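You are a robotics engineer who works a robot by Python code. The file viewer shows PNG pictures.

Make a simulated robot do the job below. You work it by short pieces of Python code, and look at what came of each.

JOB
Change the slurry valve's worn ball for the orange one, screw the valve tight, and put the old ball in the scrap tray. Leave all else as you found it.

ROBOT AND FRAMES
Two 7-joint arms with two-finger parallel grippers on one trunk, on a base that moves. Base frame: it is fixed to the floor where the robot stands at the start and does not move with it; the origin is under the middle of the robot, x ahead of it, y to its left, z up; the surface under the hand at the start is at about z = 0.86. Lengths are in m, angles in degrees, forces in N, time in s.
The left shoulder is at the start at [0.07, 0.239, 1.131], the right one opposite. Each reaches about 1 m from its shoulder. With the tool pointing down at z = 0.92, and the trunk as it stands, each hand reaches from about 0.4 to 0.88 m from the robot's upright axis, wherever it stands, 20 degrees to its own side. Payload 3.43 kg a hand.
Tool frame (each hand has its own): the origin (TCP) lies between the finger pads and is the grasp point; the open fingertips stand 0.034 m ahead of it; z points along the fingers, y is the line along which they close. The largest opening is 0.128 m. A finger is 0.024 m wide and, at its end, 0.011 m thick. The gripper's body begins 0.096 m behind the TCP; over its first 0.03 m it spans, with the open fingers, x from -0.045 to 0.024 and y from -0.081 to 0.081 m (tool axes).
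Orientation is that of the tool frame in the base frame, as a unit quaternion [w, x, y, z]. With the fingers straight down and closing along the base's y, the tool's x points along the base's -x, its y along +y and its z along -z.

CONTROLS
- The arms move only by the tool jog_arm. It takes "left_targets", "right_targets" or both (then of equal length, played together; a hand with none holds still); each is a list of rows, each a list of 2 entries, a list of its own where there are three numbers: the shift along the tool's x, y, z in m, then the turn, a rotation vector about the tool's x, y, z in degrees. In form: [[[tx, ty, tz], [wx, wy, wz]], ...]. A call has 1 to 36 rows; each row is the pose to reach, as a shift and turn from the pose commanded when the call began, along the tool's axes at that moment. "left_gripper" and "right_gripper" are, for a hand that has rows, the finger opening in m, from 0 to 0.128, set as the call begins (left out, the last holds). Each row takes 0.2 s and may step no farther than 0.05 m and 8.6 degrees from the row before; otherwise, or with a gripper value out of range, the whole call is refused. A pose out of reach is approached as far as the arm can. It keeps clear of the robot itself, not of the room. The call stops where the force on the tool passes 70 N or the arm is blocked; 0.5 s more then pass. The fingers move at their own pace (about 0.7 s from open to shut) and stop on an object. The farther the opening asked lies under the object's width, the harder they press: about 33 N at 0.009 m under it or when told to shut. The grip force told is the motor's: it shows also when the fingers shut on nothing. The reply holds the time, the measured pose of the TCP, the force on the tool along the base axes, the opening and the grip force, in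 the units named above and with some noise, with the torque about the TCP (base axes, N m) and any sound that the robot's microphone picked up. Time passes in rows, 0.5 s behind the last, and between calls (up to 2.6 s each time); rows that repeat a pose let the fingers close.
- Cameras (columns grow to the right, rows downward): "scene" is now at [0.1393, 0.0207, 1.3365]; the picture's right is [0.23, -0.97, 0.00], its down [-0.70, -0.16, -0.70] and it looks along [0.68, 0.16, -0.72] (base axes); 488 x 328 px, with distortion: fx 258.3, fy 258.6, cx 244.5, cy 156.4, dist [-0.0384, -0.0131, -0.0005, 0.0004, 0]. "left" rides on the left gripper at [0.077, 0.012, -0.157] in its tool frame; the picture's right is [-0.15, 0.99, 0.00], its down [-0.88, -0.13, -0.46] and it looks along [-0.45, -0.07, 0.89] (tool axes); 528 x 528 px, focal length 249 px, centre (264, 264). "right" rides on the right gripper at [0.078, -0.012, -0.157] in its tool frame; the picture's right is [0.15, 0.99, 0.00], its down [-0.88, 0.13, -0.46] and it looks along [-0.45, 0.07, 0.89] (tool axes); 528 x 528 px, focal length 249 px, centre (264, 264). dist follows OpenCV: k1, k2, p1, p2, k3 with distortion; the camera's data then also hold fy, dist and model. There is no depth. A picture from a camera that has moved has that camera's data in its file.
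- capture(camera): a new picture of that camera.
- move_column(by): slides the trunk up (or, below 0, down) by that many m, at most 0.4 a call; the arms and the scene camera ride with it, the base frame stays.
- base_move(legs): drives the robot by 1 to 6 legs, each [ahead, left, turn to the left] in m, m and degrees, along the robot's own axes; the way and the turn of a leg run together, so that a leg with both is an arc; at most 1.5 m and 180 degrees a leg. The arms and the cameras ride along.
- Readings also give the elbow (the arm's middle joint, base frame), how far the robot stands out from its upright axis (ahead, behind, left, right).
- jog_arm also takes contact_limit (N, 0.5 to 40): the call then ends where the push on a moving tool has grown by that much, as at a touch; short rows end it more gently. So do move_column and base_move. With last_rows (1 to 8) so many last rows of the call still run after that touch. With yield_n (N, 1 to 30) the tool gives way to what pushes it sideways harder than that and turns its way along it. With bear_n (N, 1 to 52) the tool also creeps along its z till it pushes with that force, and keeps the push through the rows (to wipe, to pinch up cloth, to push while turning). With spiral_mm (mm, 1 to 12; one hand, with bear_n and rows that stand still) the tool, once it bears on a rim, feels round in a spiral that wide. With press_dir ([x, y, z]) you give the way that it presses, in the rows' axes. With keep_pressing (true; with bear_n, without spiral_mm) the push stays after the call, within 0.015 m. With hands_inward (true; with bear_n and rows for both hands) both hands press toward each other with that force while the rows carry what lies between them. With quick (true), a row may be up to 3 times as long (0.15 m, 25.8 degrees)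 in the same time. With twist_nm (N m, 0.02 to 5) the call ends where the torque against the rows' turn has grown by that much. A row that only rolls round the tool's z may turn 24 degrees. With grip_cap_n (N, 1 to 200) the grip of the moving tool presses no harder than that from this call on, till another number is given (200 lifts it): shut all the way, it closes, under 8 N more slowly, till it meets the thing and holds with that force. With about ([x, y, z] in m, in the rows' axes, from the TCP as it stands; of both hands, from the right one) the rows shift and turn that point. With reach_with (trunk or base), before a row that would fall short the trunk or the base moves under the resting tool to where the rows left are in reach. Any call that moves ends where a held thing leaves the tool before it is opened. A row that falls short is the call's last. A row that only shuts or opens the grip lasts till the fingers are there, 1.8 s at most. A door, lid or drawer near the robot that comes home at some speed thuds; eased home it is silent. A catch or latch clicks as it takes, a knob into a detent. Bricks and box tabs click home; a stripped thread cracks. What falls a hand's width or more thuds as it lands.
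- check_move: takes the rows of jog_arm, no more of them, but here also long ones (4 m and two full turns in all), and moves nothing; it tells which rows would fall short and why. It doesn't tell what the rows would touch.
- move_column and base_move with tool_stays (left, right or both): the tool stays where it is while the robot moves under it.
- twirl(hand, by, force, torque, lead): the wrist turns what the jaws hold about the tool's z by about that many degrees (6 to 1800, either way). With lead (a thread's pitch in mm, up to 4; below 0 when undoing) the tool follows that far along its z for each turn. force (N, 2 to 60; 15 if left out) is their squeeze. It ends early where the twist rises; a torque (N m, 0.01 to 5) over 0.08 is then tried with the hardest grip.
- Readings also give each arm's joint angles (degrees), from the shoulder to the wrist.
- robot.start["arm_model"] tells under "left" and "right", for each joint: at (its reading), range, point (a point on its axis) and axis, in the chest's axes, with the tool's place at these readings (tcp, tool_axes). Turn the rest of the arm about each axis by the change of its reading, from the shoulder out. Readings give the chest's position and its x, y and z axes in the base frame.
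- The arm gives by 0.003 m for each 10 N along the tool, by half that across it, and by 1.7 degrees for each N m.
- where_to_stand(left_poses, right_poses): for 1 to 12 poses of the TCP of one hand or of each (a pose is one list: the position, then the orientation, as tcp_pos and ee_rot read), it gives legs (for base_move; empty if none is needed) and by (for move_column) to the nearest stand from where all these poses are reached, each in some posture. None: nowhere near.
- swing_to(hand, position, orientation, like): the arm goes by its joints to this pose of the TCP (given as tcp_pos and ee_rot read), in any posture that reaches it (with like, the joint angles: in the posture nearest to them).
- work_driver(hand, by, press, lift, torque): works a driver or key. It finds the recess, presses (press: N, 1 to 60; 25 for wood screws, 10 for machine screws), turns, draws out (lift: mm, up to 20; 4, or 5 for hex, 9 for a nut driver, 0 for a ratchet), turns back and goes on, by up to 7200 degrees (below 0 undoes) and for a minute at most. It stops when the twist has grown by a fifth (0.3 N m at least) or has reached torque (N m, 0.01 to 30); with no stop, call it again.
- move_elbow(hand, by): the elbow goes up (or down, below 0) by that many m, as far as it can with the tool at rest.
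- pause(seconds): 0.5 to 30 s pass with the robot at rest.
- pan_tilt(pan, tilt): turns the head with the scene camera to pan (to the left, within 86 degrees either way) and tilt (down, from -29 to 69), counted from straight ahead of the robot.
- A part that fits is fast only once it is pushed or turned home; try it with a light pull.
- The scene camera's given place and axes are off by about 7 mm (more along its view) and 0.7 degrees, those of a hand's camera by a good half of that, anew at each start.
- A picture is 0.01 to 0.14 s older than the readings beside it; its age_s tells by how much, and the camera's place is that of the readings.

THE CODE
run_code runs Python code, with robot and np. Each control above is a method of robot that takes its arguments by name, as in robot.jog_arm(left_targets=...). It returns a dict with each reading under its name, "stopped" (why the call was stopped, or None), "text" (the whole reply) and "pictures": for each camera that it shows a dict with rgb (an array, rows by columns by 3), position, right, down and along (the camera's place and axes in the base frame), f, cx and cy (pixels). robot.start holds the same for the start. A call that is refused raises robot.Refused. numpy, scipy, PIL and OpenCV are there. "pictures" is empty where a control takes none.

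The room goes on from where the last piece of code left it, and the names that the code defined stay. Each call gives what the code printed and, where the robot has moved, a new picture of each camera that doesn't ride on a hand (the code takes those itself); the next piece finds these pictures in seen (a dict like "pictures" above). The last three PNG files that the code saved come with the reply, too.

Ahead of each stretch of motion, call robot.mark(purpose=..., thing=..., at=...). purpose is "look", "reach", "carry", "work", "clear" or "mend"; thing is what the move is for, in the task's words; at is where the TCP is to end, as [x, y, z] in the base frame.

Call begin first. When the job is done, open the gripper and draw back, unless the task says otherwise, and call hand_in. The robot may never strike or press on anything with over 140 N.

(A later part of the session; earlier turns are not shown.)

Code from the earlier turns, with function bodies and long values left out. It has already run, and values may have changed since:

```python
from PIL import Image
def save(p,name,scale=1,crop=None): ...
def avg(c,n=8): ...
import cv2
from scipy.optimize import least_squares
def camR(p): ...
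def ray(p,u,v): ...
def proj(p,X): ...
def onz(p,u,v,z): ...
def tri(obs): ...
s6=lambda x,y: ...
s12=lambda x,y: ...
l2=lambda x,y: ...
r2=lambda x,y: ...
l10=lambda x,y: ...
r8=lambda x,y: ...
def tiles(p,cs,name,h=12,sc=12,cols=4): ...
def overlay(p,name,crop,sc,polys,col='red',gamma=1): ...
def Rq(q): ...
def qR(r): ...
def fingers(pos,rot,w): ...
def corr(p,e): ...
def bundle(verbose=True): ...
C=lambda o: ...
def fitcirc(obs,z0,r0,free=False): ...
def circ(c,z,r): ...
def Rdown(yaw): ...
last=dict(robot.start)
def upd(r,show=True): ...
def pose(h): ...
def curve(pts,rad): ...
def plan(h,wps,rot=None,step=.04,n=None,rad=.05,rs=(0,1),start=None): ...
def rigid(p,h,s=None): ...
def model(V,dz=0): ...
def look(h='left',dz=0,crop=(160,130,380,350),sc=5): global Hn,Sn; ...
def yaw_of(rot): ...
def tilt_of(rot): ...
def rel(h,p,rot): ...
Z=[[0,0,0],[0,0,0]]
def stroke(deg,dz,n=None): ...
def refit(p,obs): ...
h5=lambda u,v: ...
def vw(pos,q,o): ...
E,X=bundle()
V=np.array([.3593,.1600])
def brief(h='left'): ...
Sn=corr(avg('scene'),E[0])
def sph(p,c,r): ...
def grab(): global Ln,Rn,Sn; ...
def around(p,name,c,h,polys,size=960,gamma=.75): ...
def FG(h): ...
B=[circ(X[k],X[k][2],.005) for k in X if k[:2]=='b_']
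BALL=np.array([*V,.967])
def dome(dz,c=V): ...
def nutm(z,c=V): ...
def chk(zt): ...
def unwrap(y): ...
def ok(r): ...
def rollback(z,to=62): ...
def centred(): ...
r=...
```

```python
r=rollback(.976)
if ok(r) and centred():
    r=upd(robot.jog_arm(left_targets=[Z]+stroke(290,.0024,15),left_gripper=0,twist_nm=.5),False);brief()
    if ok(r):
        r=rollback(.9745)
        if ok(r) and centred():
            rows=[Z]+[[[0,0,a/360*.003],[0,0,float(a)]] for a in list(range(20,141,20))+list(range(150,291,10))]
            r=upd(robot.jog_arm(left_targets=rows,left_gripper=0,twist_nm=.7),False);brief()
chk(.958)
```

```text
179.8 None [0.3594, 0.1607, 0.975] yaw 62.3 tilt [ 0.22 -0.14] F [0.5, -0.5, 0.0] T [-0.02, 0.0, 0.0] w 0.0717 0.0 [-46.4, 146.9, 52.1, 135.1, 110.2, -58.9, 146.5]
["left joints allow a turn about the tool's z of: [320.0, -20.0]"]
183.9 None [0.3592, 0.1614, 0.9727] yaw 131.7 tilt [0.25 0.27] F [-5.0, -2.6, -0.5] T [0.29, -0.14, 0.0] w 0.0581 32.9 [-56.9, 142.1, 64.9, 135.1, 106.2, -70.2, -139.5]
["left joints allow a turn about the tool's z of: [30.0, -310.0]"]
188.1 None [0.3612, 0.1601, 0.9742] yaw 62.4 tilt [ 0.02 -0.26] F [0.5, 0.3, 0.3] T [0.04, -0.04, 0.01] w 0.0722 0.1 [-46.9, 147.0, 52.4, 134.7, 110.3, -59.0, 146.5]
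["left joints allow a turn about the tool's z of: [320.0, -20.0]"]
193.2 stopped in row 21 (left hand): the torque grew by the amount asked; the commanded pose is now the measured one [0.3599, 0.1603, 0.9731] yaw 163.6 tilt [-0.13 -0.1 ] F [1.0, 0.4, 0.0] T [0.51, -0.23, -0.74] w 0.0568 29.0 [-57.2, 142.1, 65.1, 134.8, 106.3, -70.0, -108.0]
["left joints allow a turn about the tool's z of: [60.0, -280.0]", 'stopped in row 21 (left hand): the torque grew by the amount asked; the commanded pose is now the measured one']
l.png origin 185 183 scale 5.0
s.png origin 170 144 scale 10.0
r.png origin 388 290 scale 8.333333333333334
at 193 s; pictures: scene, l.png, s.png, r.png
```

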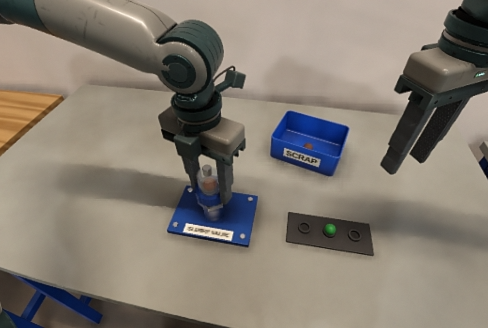

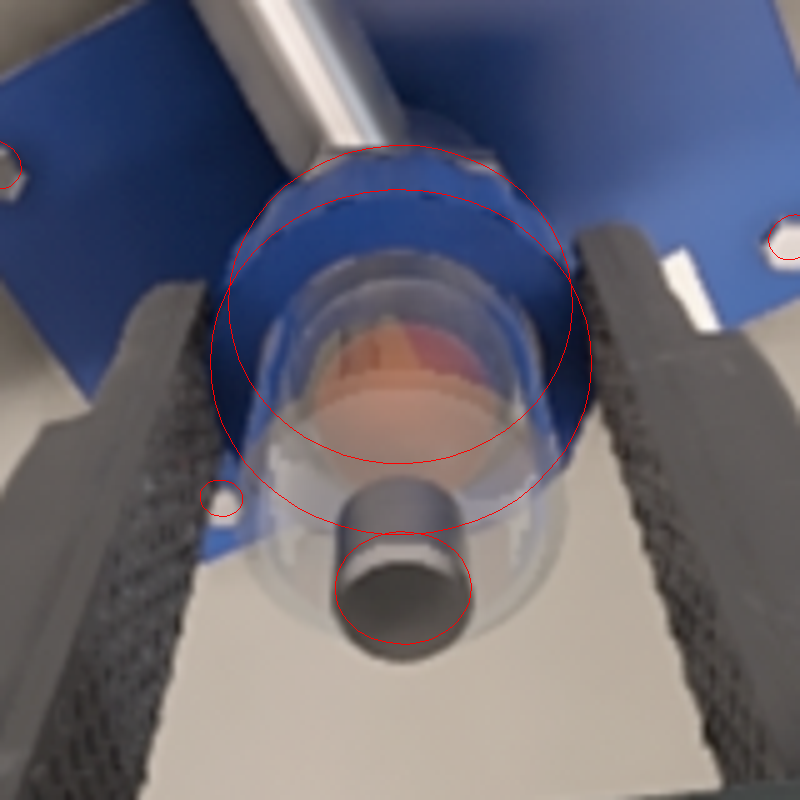

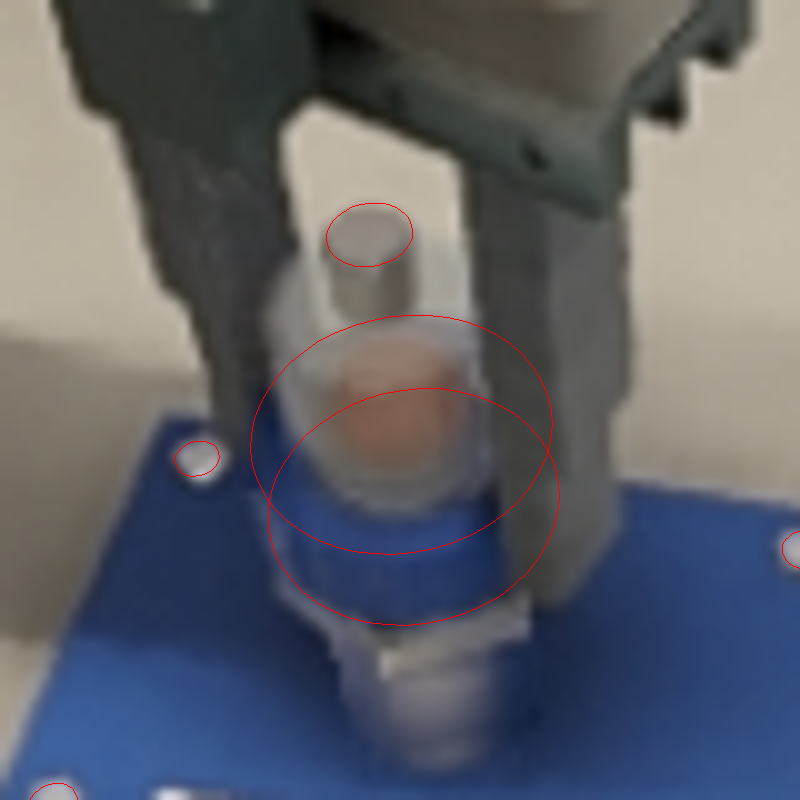

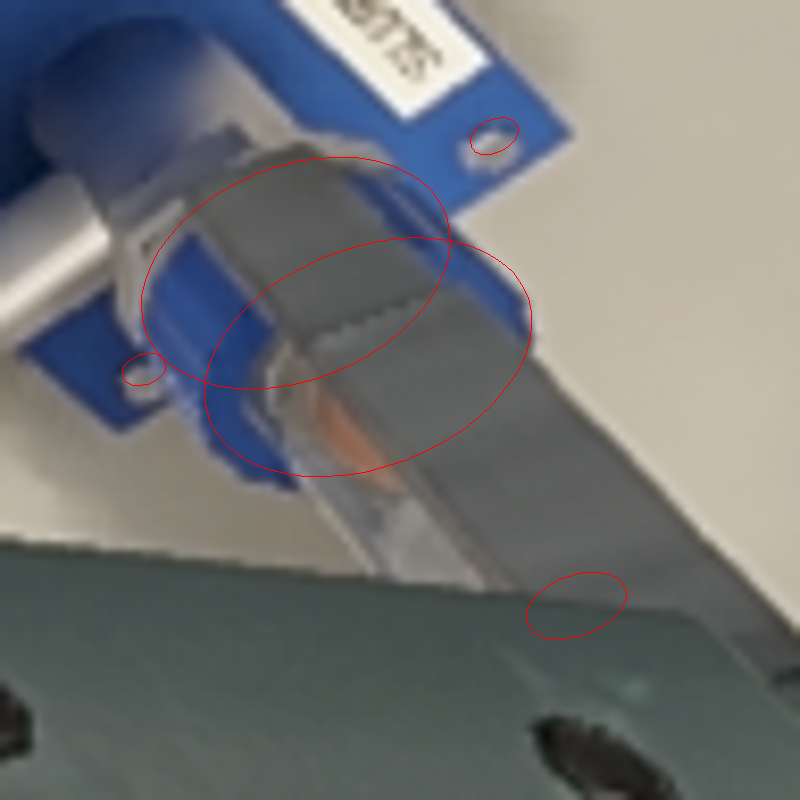

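```python
L_prev=Ln
r=upd(robot.jog_arm(left_targets=stroke(9,0,3)),False);brief()
grab()
def pair(a,b,name):
    a=np.hstack([a['rgb'][200:270,215:315],b['rgb'][200:270,215:315]])
    Image.fromarray(((a/255.)**.6*255).astype(np.uint8)).resize((1600,560),Image.BICUBIC).save(name)
pair(L_prev,Ln,'p.png')
```

```text
194.1 None [0.3598, 0.1587, 0.9723] yaw 159.0 tilt [-0.13 -0.09] F [-1.8, -0.9, 0.7] T [0.07, -0.04, 1.29] w 0.0573 31.3 [-58.0, 141.8, 66.1, 134.9, 106.2, -71.0, -112.2]
["left joints allow a turn about the tool's z of: [60.0, -290.0]"]
at 194 s; pictures: scene, p.png
```

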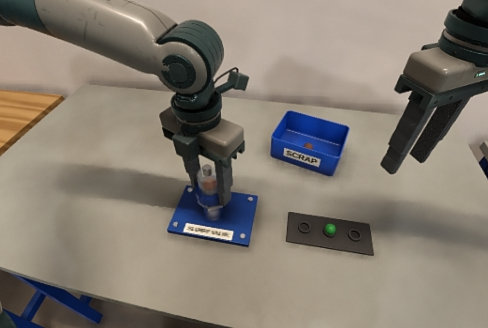

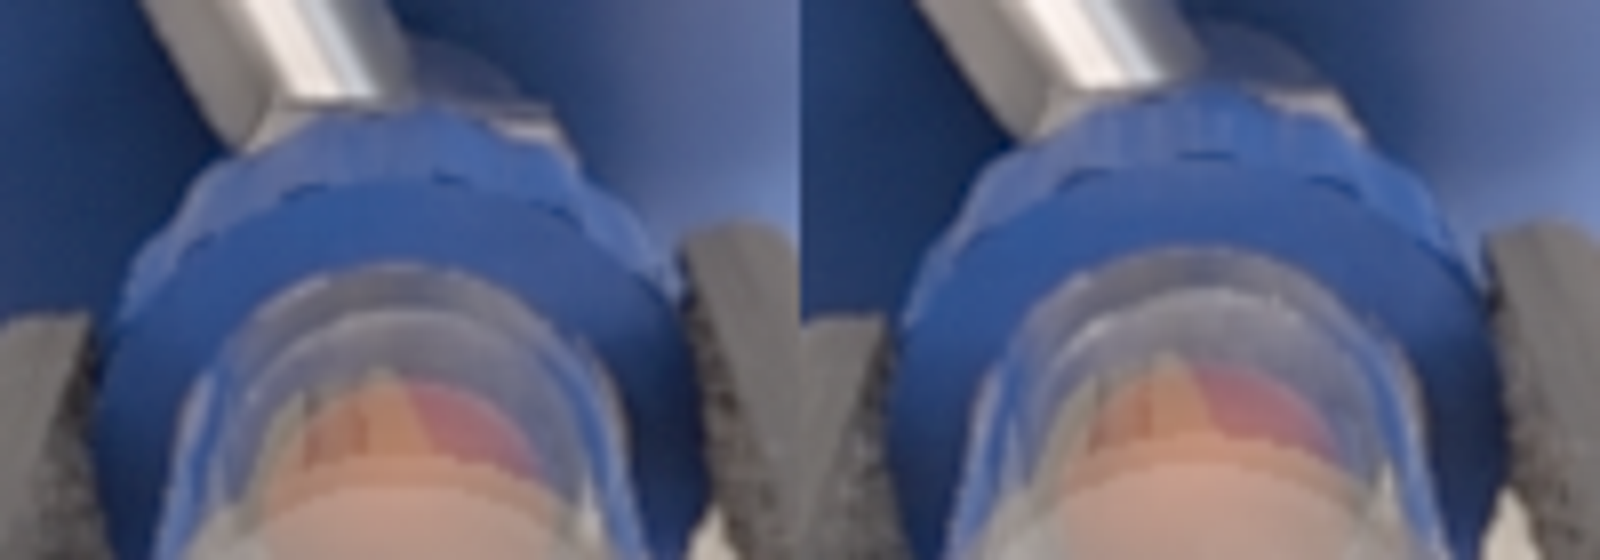

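```python
def topview(p,z,half=.11,n=700):
    g=np.linspace(-half,half,n);yy,xx=np.meshgrid(g,g)
    Pn=np.c_[V[0]-xx.ravel(),V[1]-yy.ravel(),np.full(n*n,z)]
    c=(Pn-p['position'])@camR(p);uv=(c[:,:2]/c[:,2:]*p['f']+[p['cx']-.5,p['cy']-.5]).reshape(n,n,2).astype(np.float32)
    return cv2.remap(((p['rgb']/255.)**.6*255).astype(np.uint8),uv[...,0],uv[...,1],cv2.INTER_CUBIC)
def autob(p):
    o={}
    for k in('b_nr','b_nl','b_fl','b_fr'):
        u,v=proj(p,X[k])[0].round().astype(int);a=p['rgb'][v-10:v+11,u-10:u+11].astype(float)
        m=(a[...,0]>.85*a[...,2])&(a[...,0]>90)
        if 25<m.sum()<150 and not(m[0].any() or m[-1].any() or m[:,0].any() or m[:,-1].any()):
            y,x=np.nonzero(m);o[k]=(u-10+x.mean()+.5,v-10+y.mean()+.5)
    return o
def refit2(p,obs):
    f=lambda e:np.r_[(proj(corr(p,e),[X[k] for k in obs])-list(obs.values())).ravel()/.3,e[:3]/.002,e[3:]/.02]
    s=least_squares(f,np.zeros(6),x_scale=.001);return corr(p,s.x)
for p,ribs in((L_prev,[(305,188),(452,178),(558,210)]),(Ln,[(280,178),(405,155),(533,183)])):
    o=autob(p);q=refit2(p,o);print(list(o))
    print([round(float(np.degrees(np.arctan2(*(onz(q,215+u/8,200+v/8,.957)[:2]-V)[::-1]))),1) for u,v in ribs])
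Image.fromarray(np.hstack([topview(refit2(p,autob(p)),.957,.04,600) for p in(L_prev,Ln)])).save('p.png')
```

```text
['b_fr']
[-8.5, -34.2, -53.6]
Traceback (most recent call last):
  File "code51", line 19, in <module>
    o=autob(p);q=refit2(p,o);print(list(o))
                 ~~~~~~^^^^^
  File "code51", line 17, in refit2
    s=least_squares(f,np.zeros(6),x_scale=.001);return corr(p,s.x)
  File "code51", line 16, in <lambda>
    f=lambda e:np.r_[(proj(corr(p,e),[X[k] for k in obs])-list(obs.values())).ravel()/.3,e[:3]/.002,e[3:]/.02]
                      ~~~~^^^^^^^^^^^^^^^^^^^^^^^^^^^^^^^
  File "code3", line 14, in proj
    c=(X-p['position'])@camR(p)
       ~^~~~~~~~~~~~~~
ValueError: operands could not be broadcast together with shapes (1,0) (3,)
at 194 s; pictures: none, as the robot has not moved
```

```python
for p,n in((L_prev,'a.png'),(Ln,'b.png')): overlay(p,n,(160,120,380,320),5,B,gamma=.7)
```

```text
at 194 s; pictures: a.png, b.png
```

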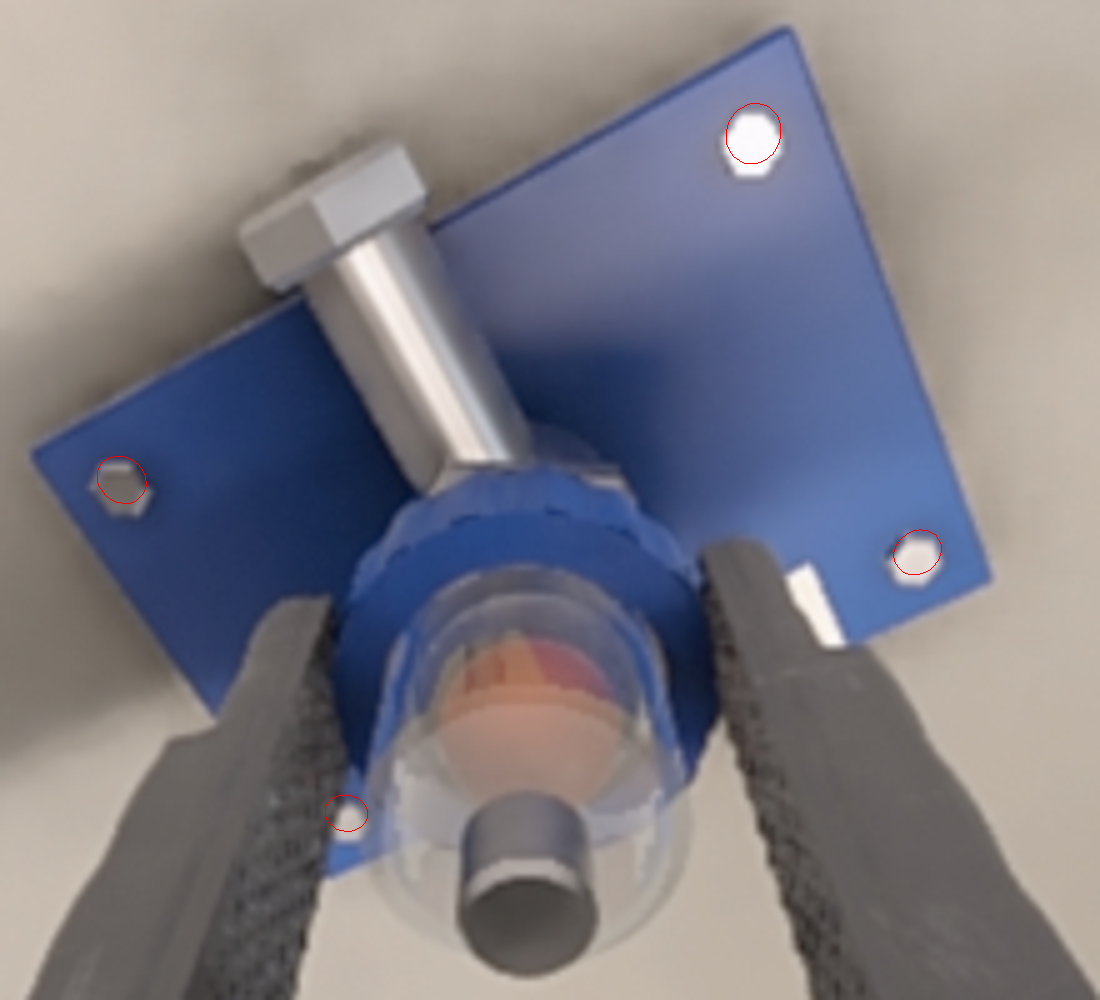

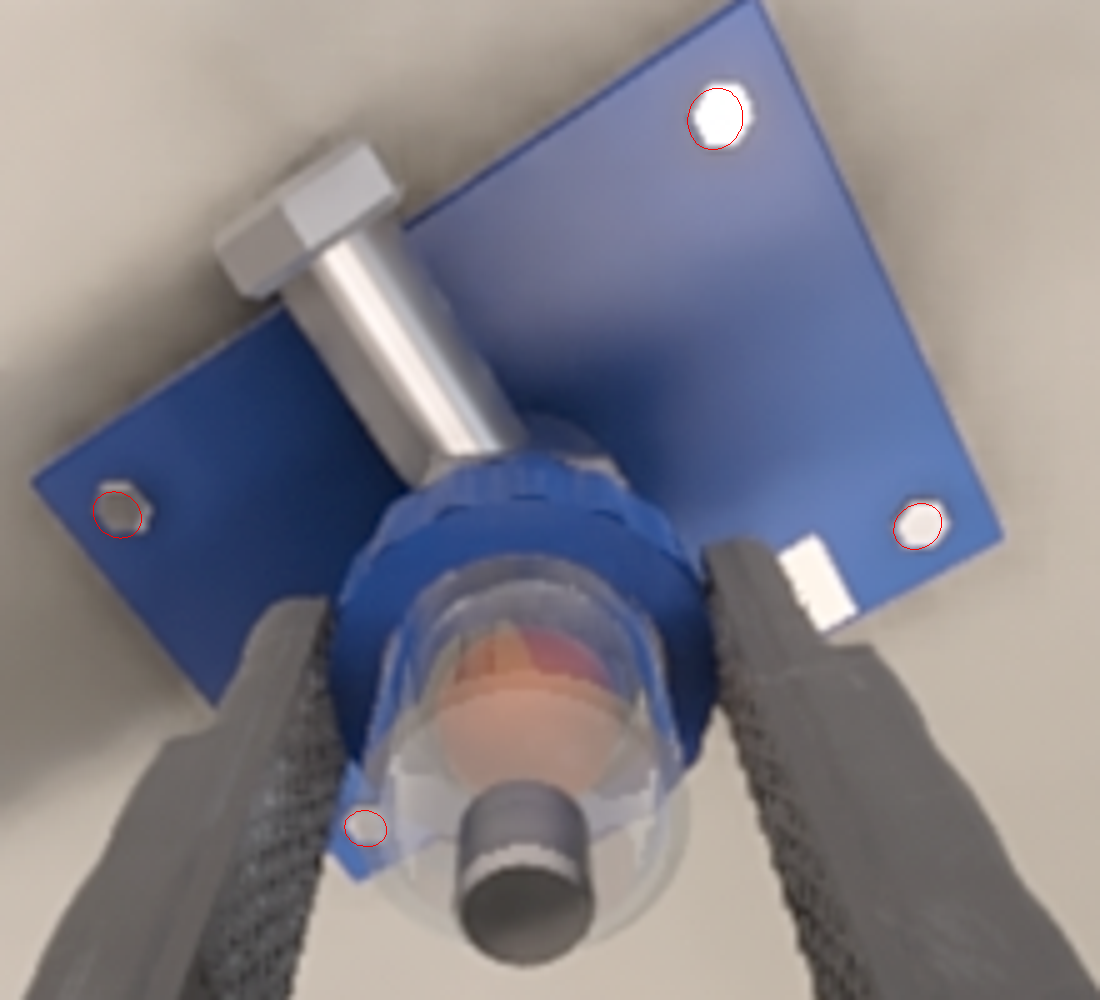

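```python
L_prev=Ln
r=upd(robot.jog_arm(left_targets=stroke(6,0,3)),False);brief()
grab()
overlay(Ln,'b.png',(160,120,380,320),5,B,gamma=.7)
pair(L_prev,Ln,'p.png')
```

```text
195.1 None [0.3595, 0.1597, 0.9732] yaw 152.5 tilt [-0.11  0.03] F [0.5, -1.2, -0.5] T [0.01, -0.04, 1.11] w 0.0584 33.4 [-58.3, 141.8, 66.5, 134.7, 106.2, -71.4, -118.8]
["left joints allow a turn about the tool's z of: [50.0, -290.0]"]
at 195 s; pictures: scene, b.png, p.png
```

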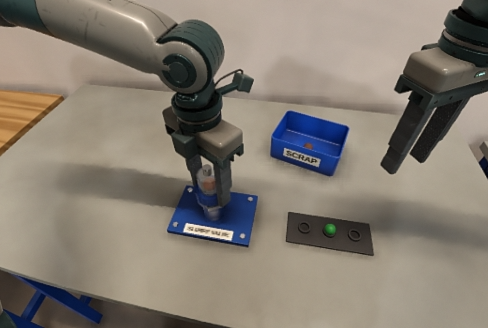

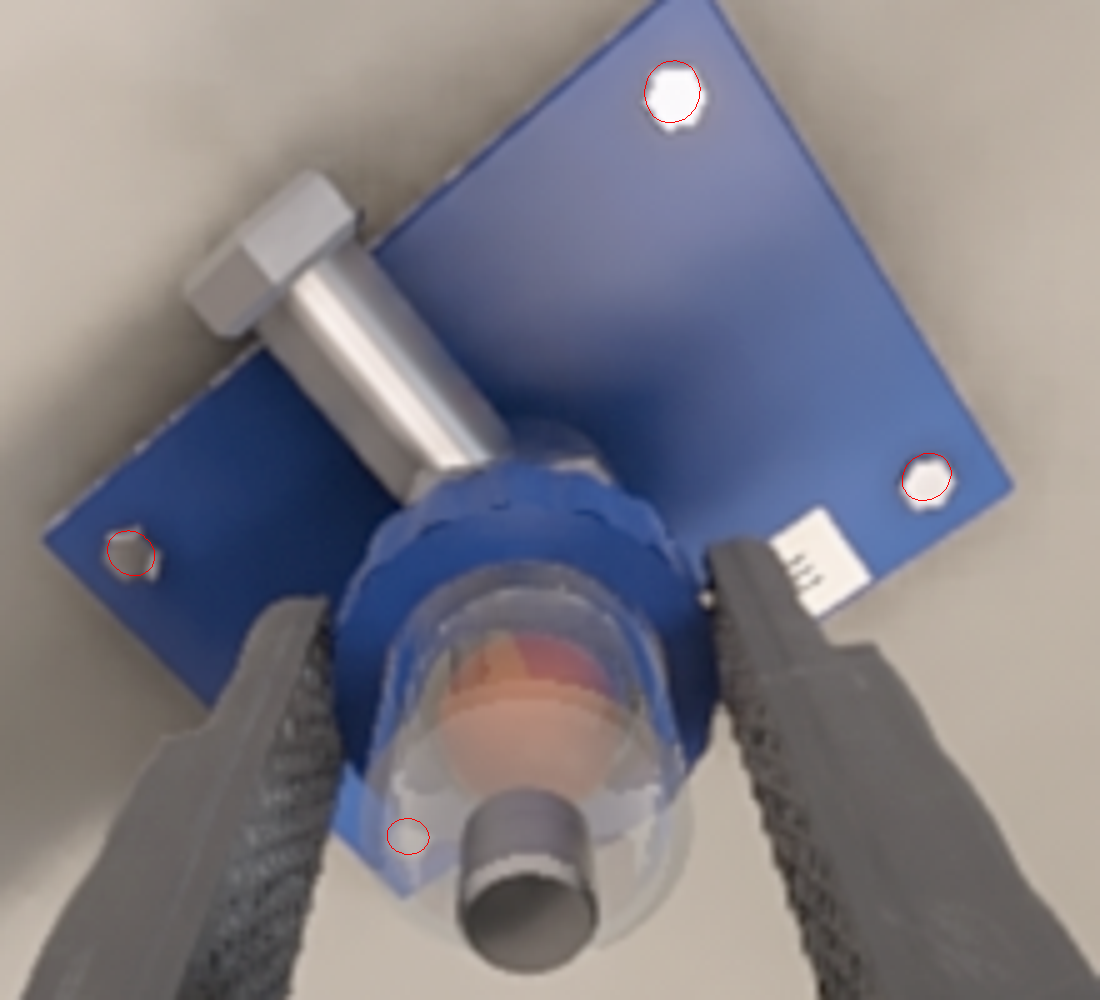

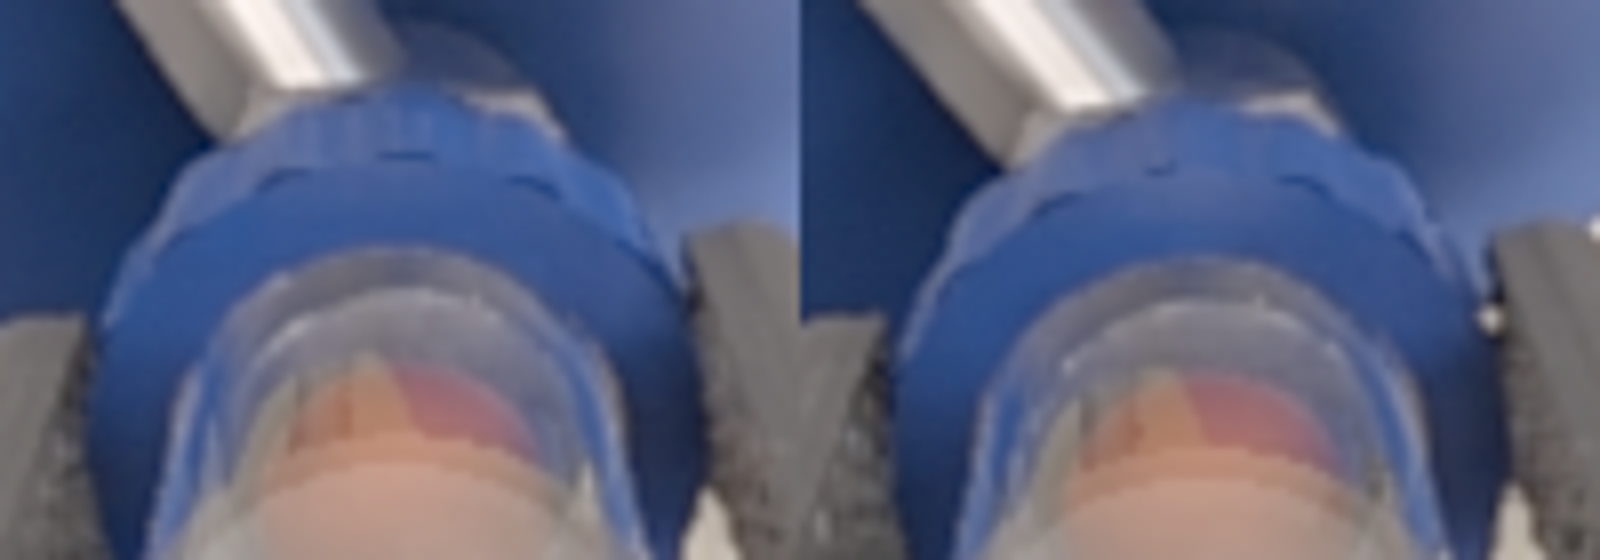

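```python
END=[.39,.31,1.13]
robot.mark(purpose='clear',thing="slurry valve",at=END)
p0=pose('left')[0]
rows=[Z]+plan('left',[[p0[0],p0[1],1.10],END],None,step=.04,rad=.035)
ck=robot.check_move(left_targets=rows)['text'];print(ck)
if ck.startswith('every'):
    r=upd(robot.jog_arm(left_targets=rows,left_gripper=.09),False);brief()
grab()
around(Sn,'s.png',BALL,40,dome(0)[1:]+nutm(.958)[::2]+B,size=800)
around(Ln,'l.png',BALL,60,dome(0)[1:]+nutm(.958)[::2]+B,size=800)
overlay(Sn,'all.png',(140,90,400,270),4,[sph(Sn,X['green'],.0127),np.array([[0.560,0.069,.93],[0.522,-0.089,.93],[0.644,-0.1175,.93],[0.6805,0.043,.93],[0.560,0.069,.93]])])
```

```text
every row is in reach
198.0 None [0.3937, 0.3102, 1.1284] yaw 150.3 tilt [-0.2 -0.3] F [-0.7, 0.7, -0.1] T [0.04, 0.01, 0.04] w 0.0903 0.0 [-44.7, 122.8, 71.8, 118.8, 120.7, -96.7, -150.0]
["left joints allow a turn about the tool's z of: [20.0, -340.0]"]
s.png origin 170 144 scale 10.0
l.png origin 324 91 scale 6.666666666666667
at 198 s; pictures: scene, s.png, l.png, all.png
```

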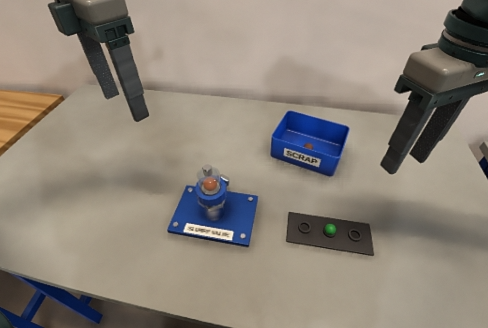

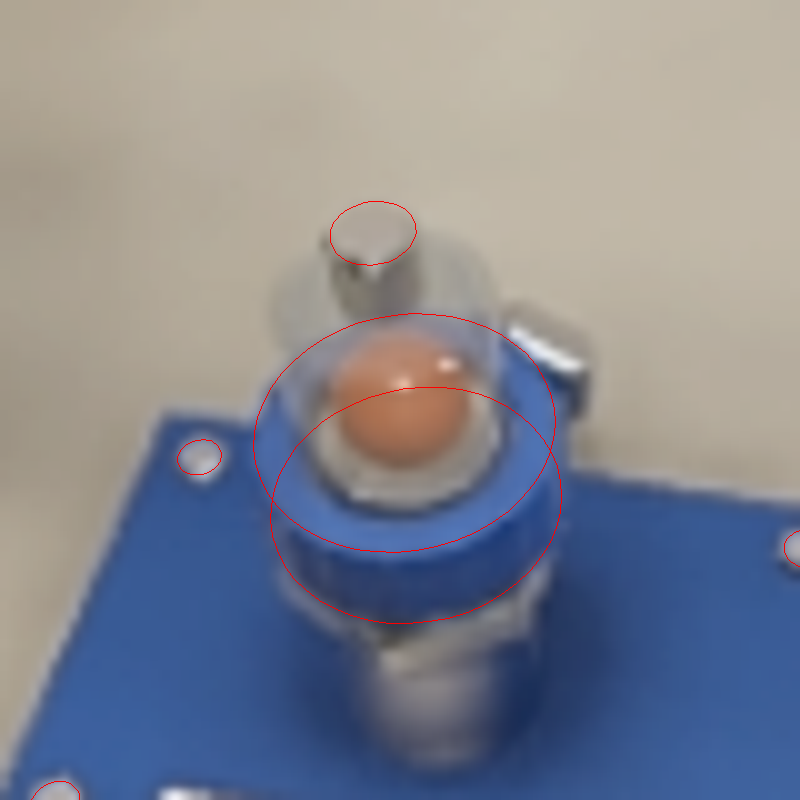

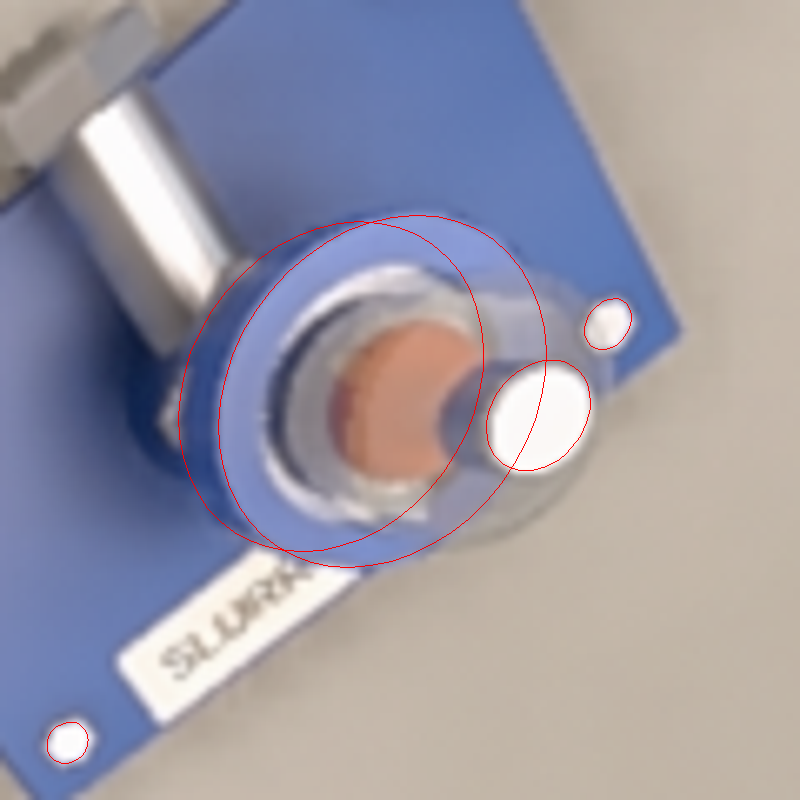

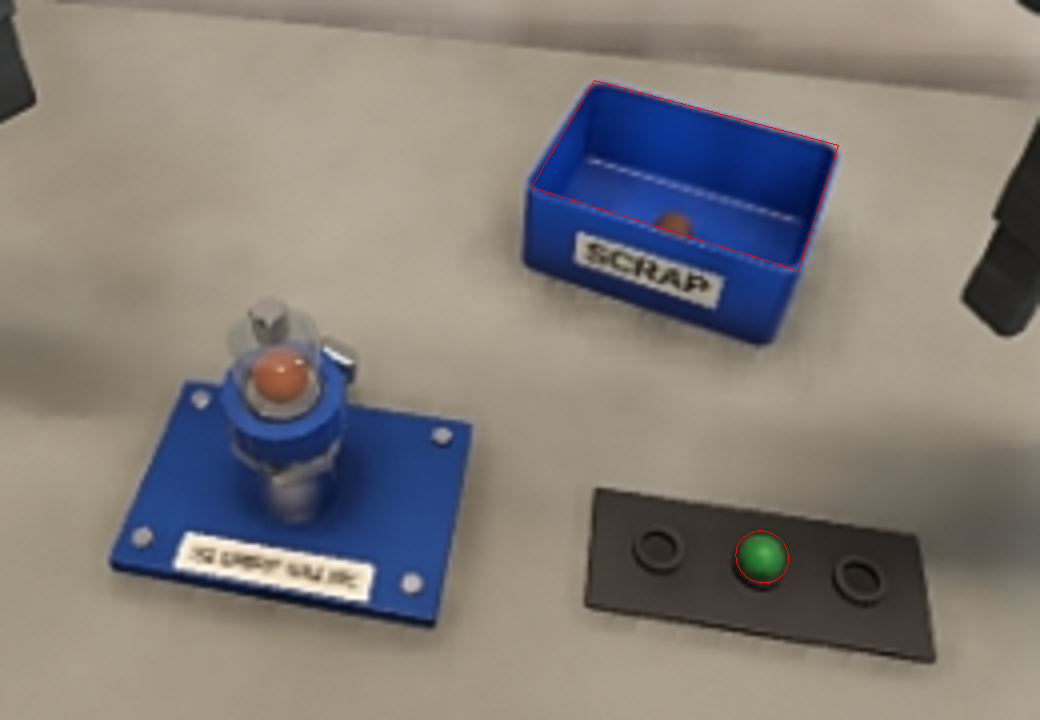

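Request:
hand_in()

```text
Handed in.
```

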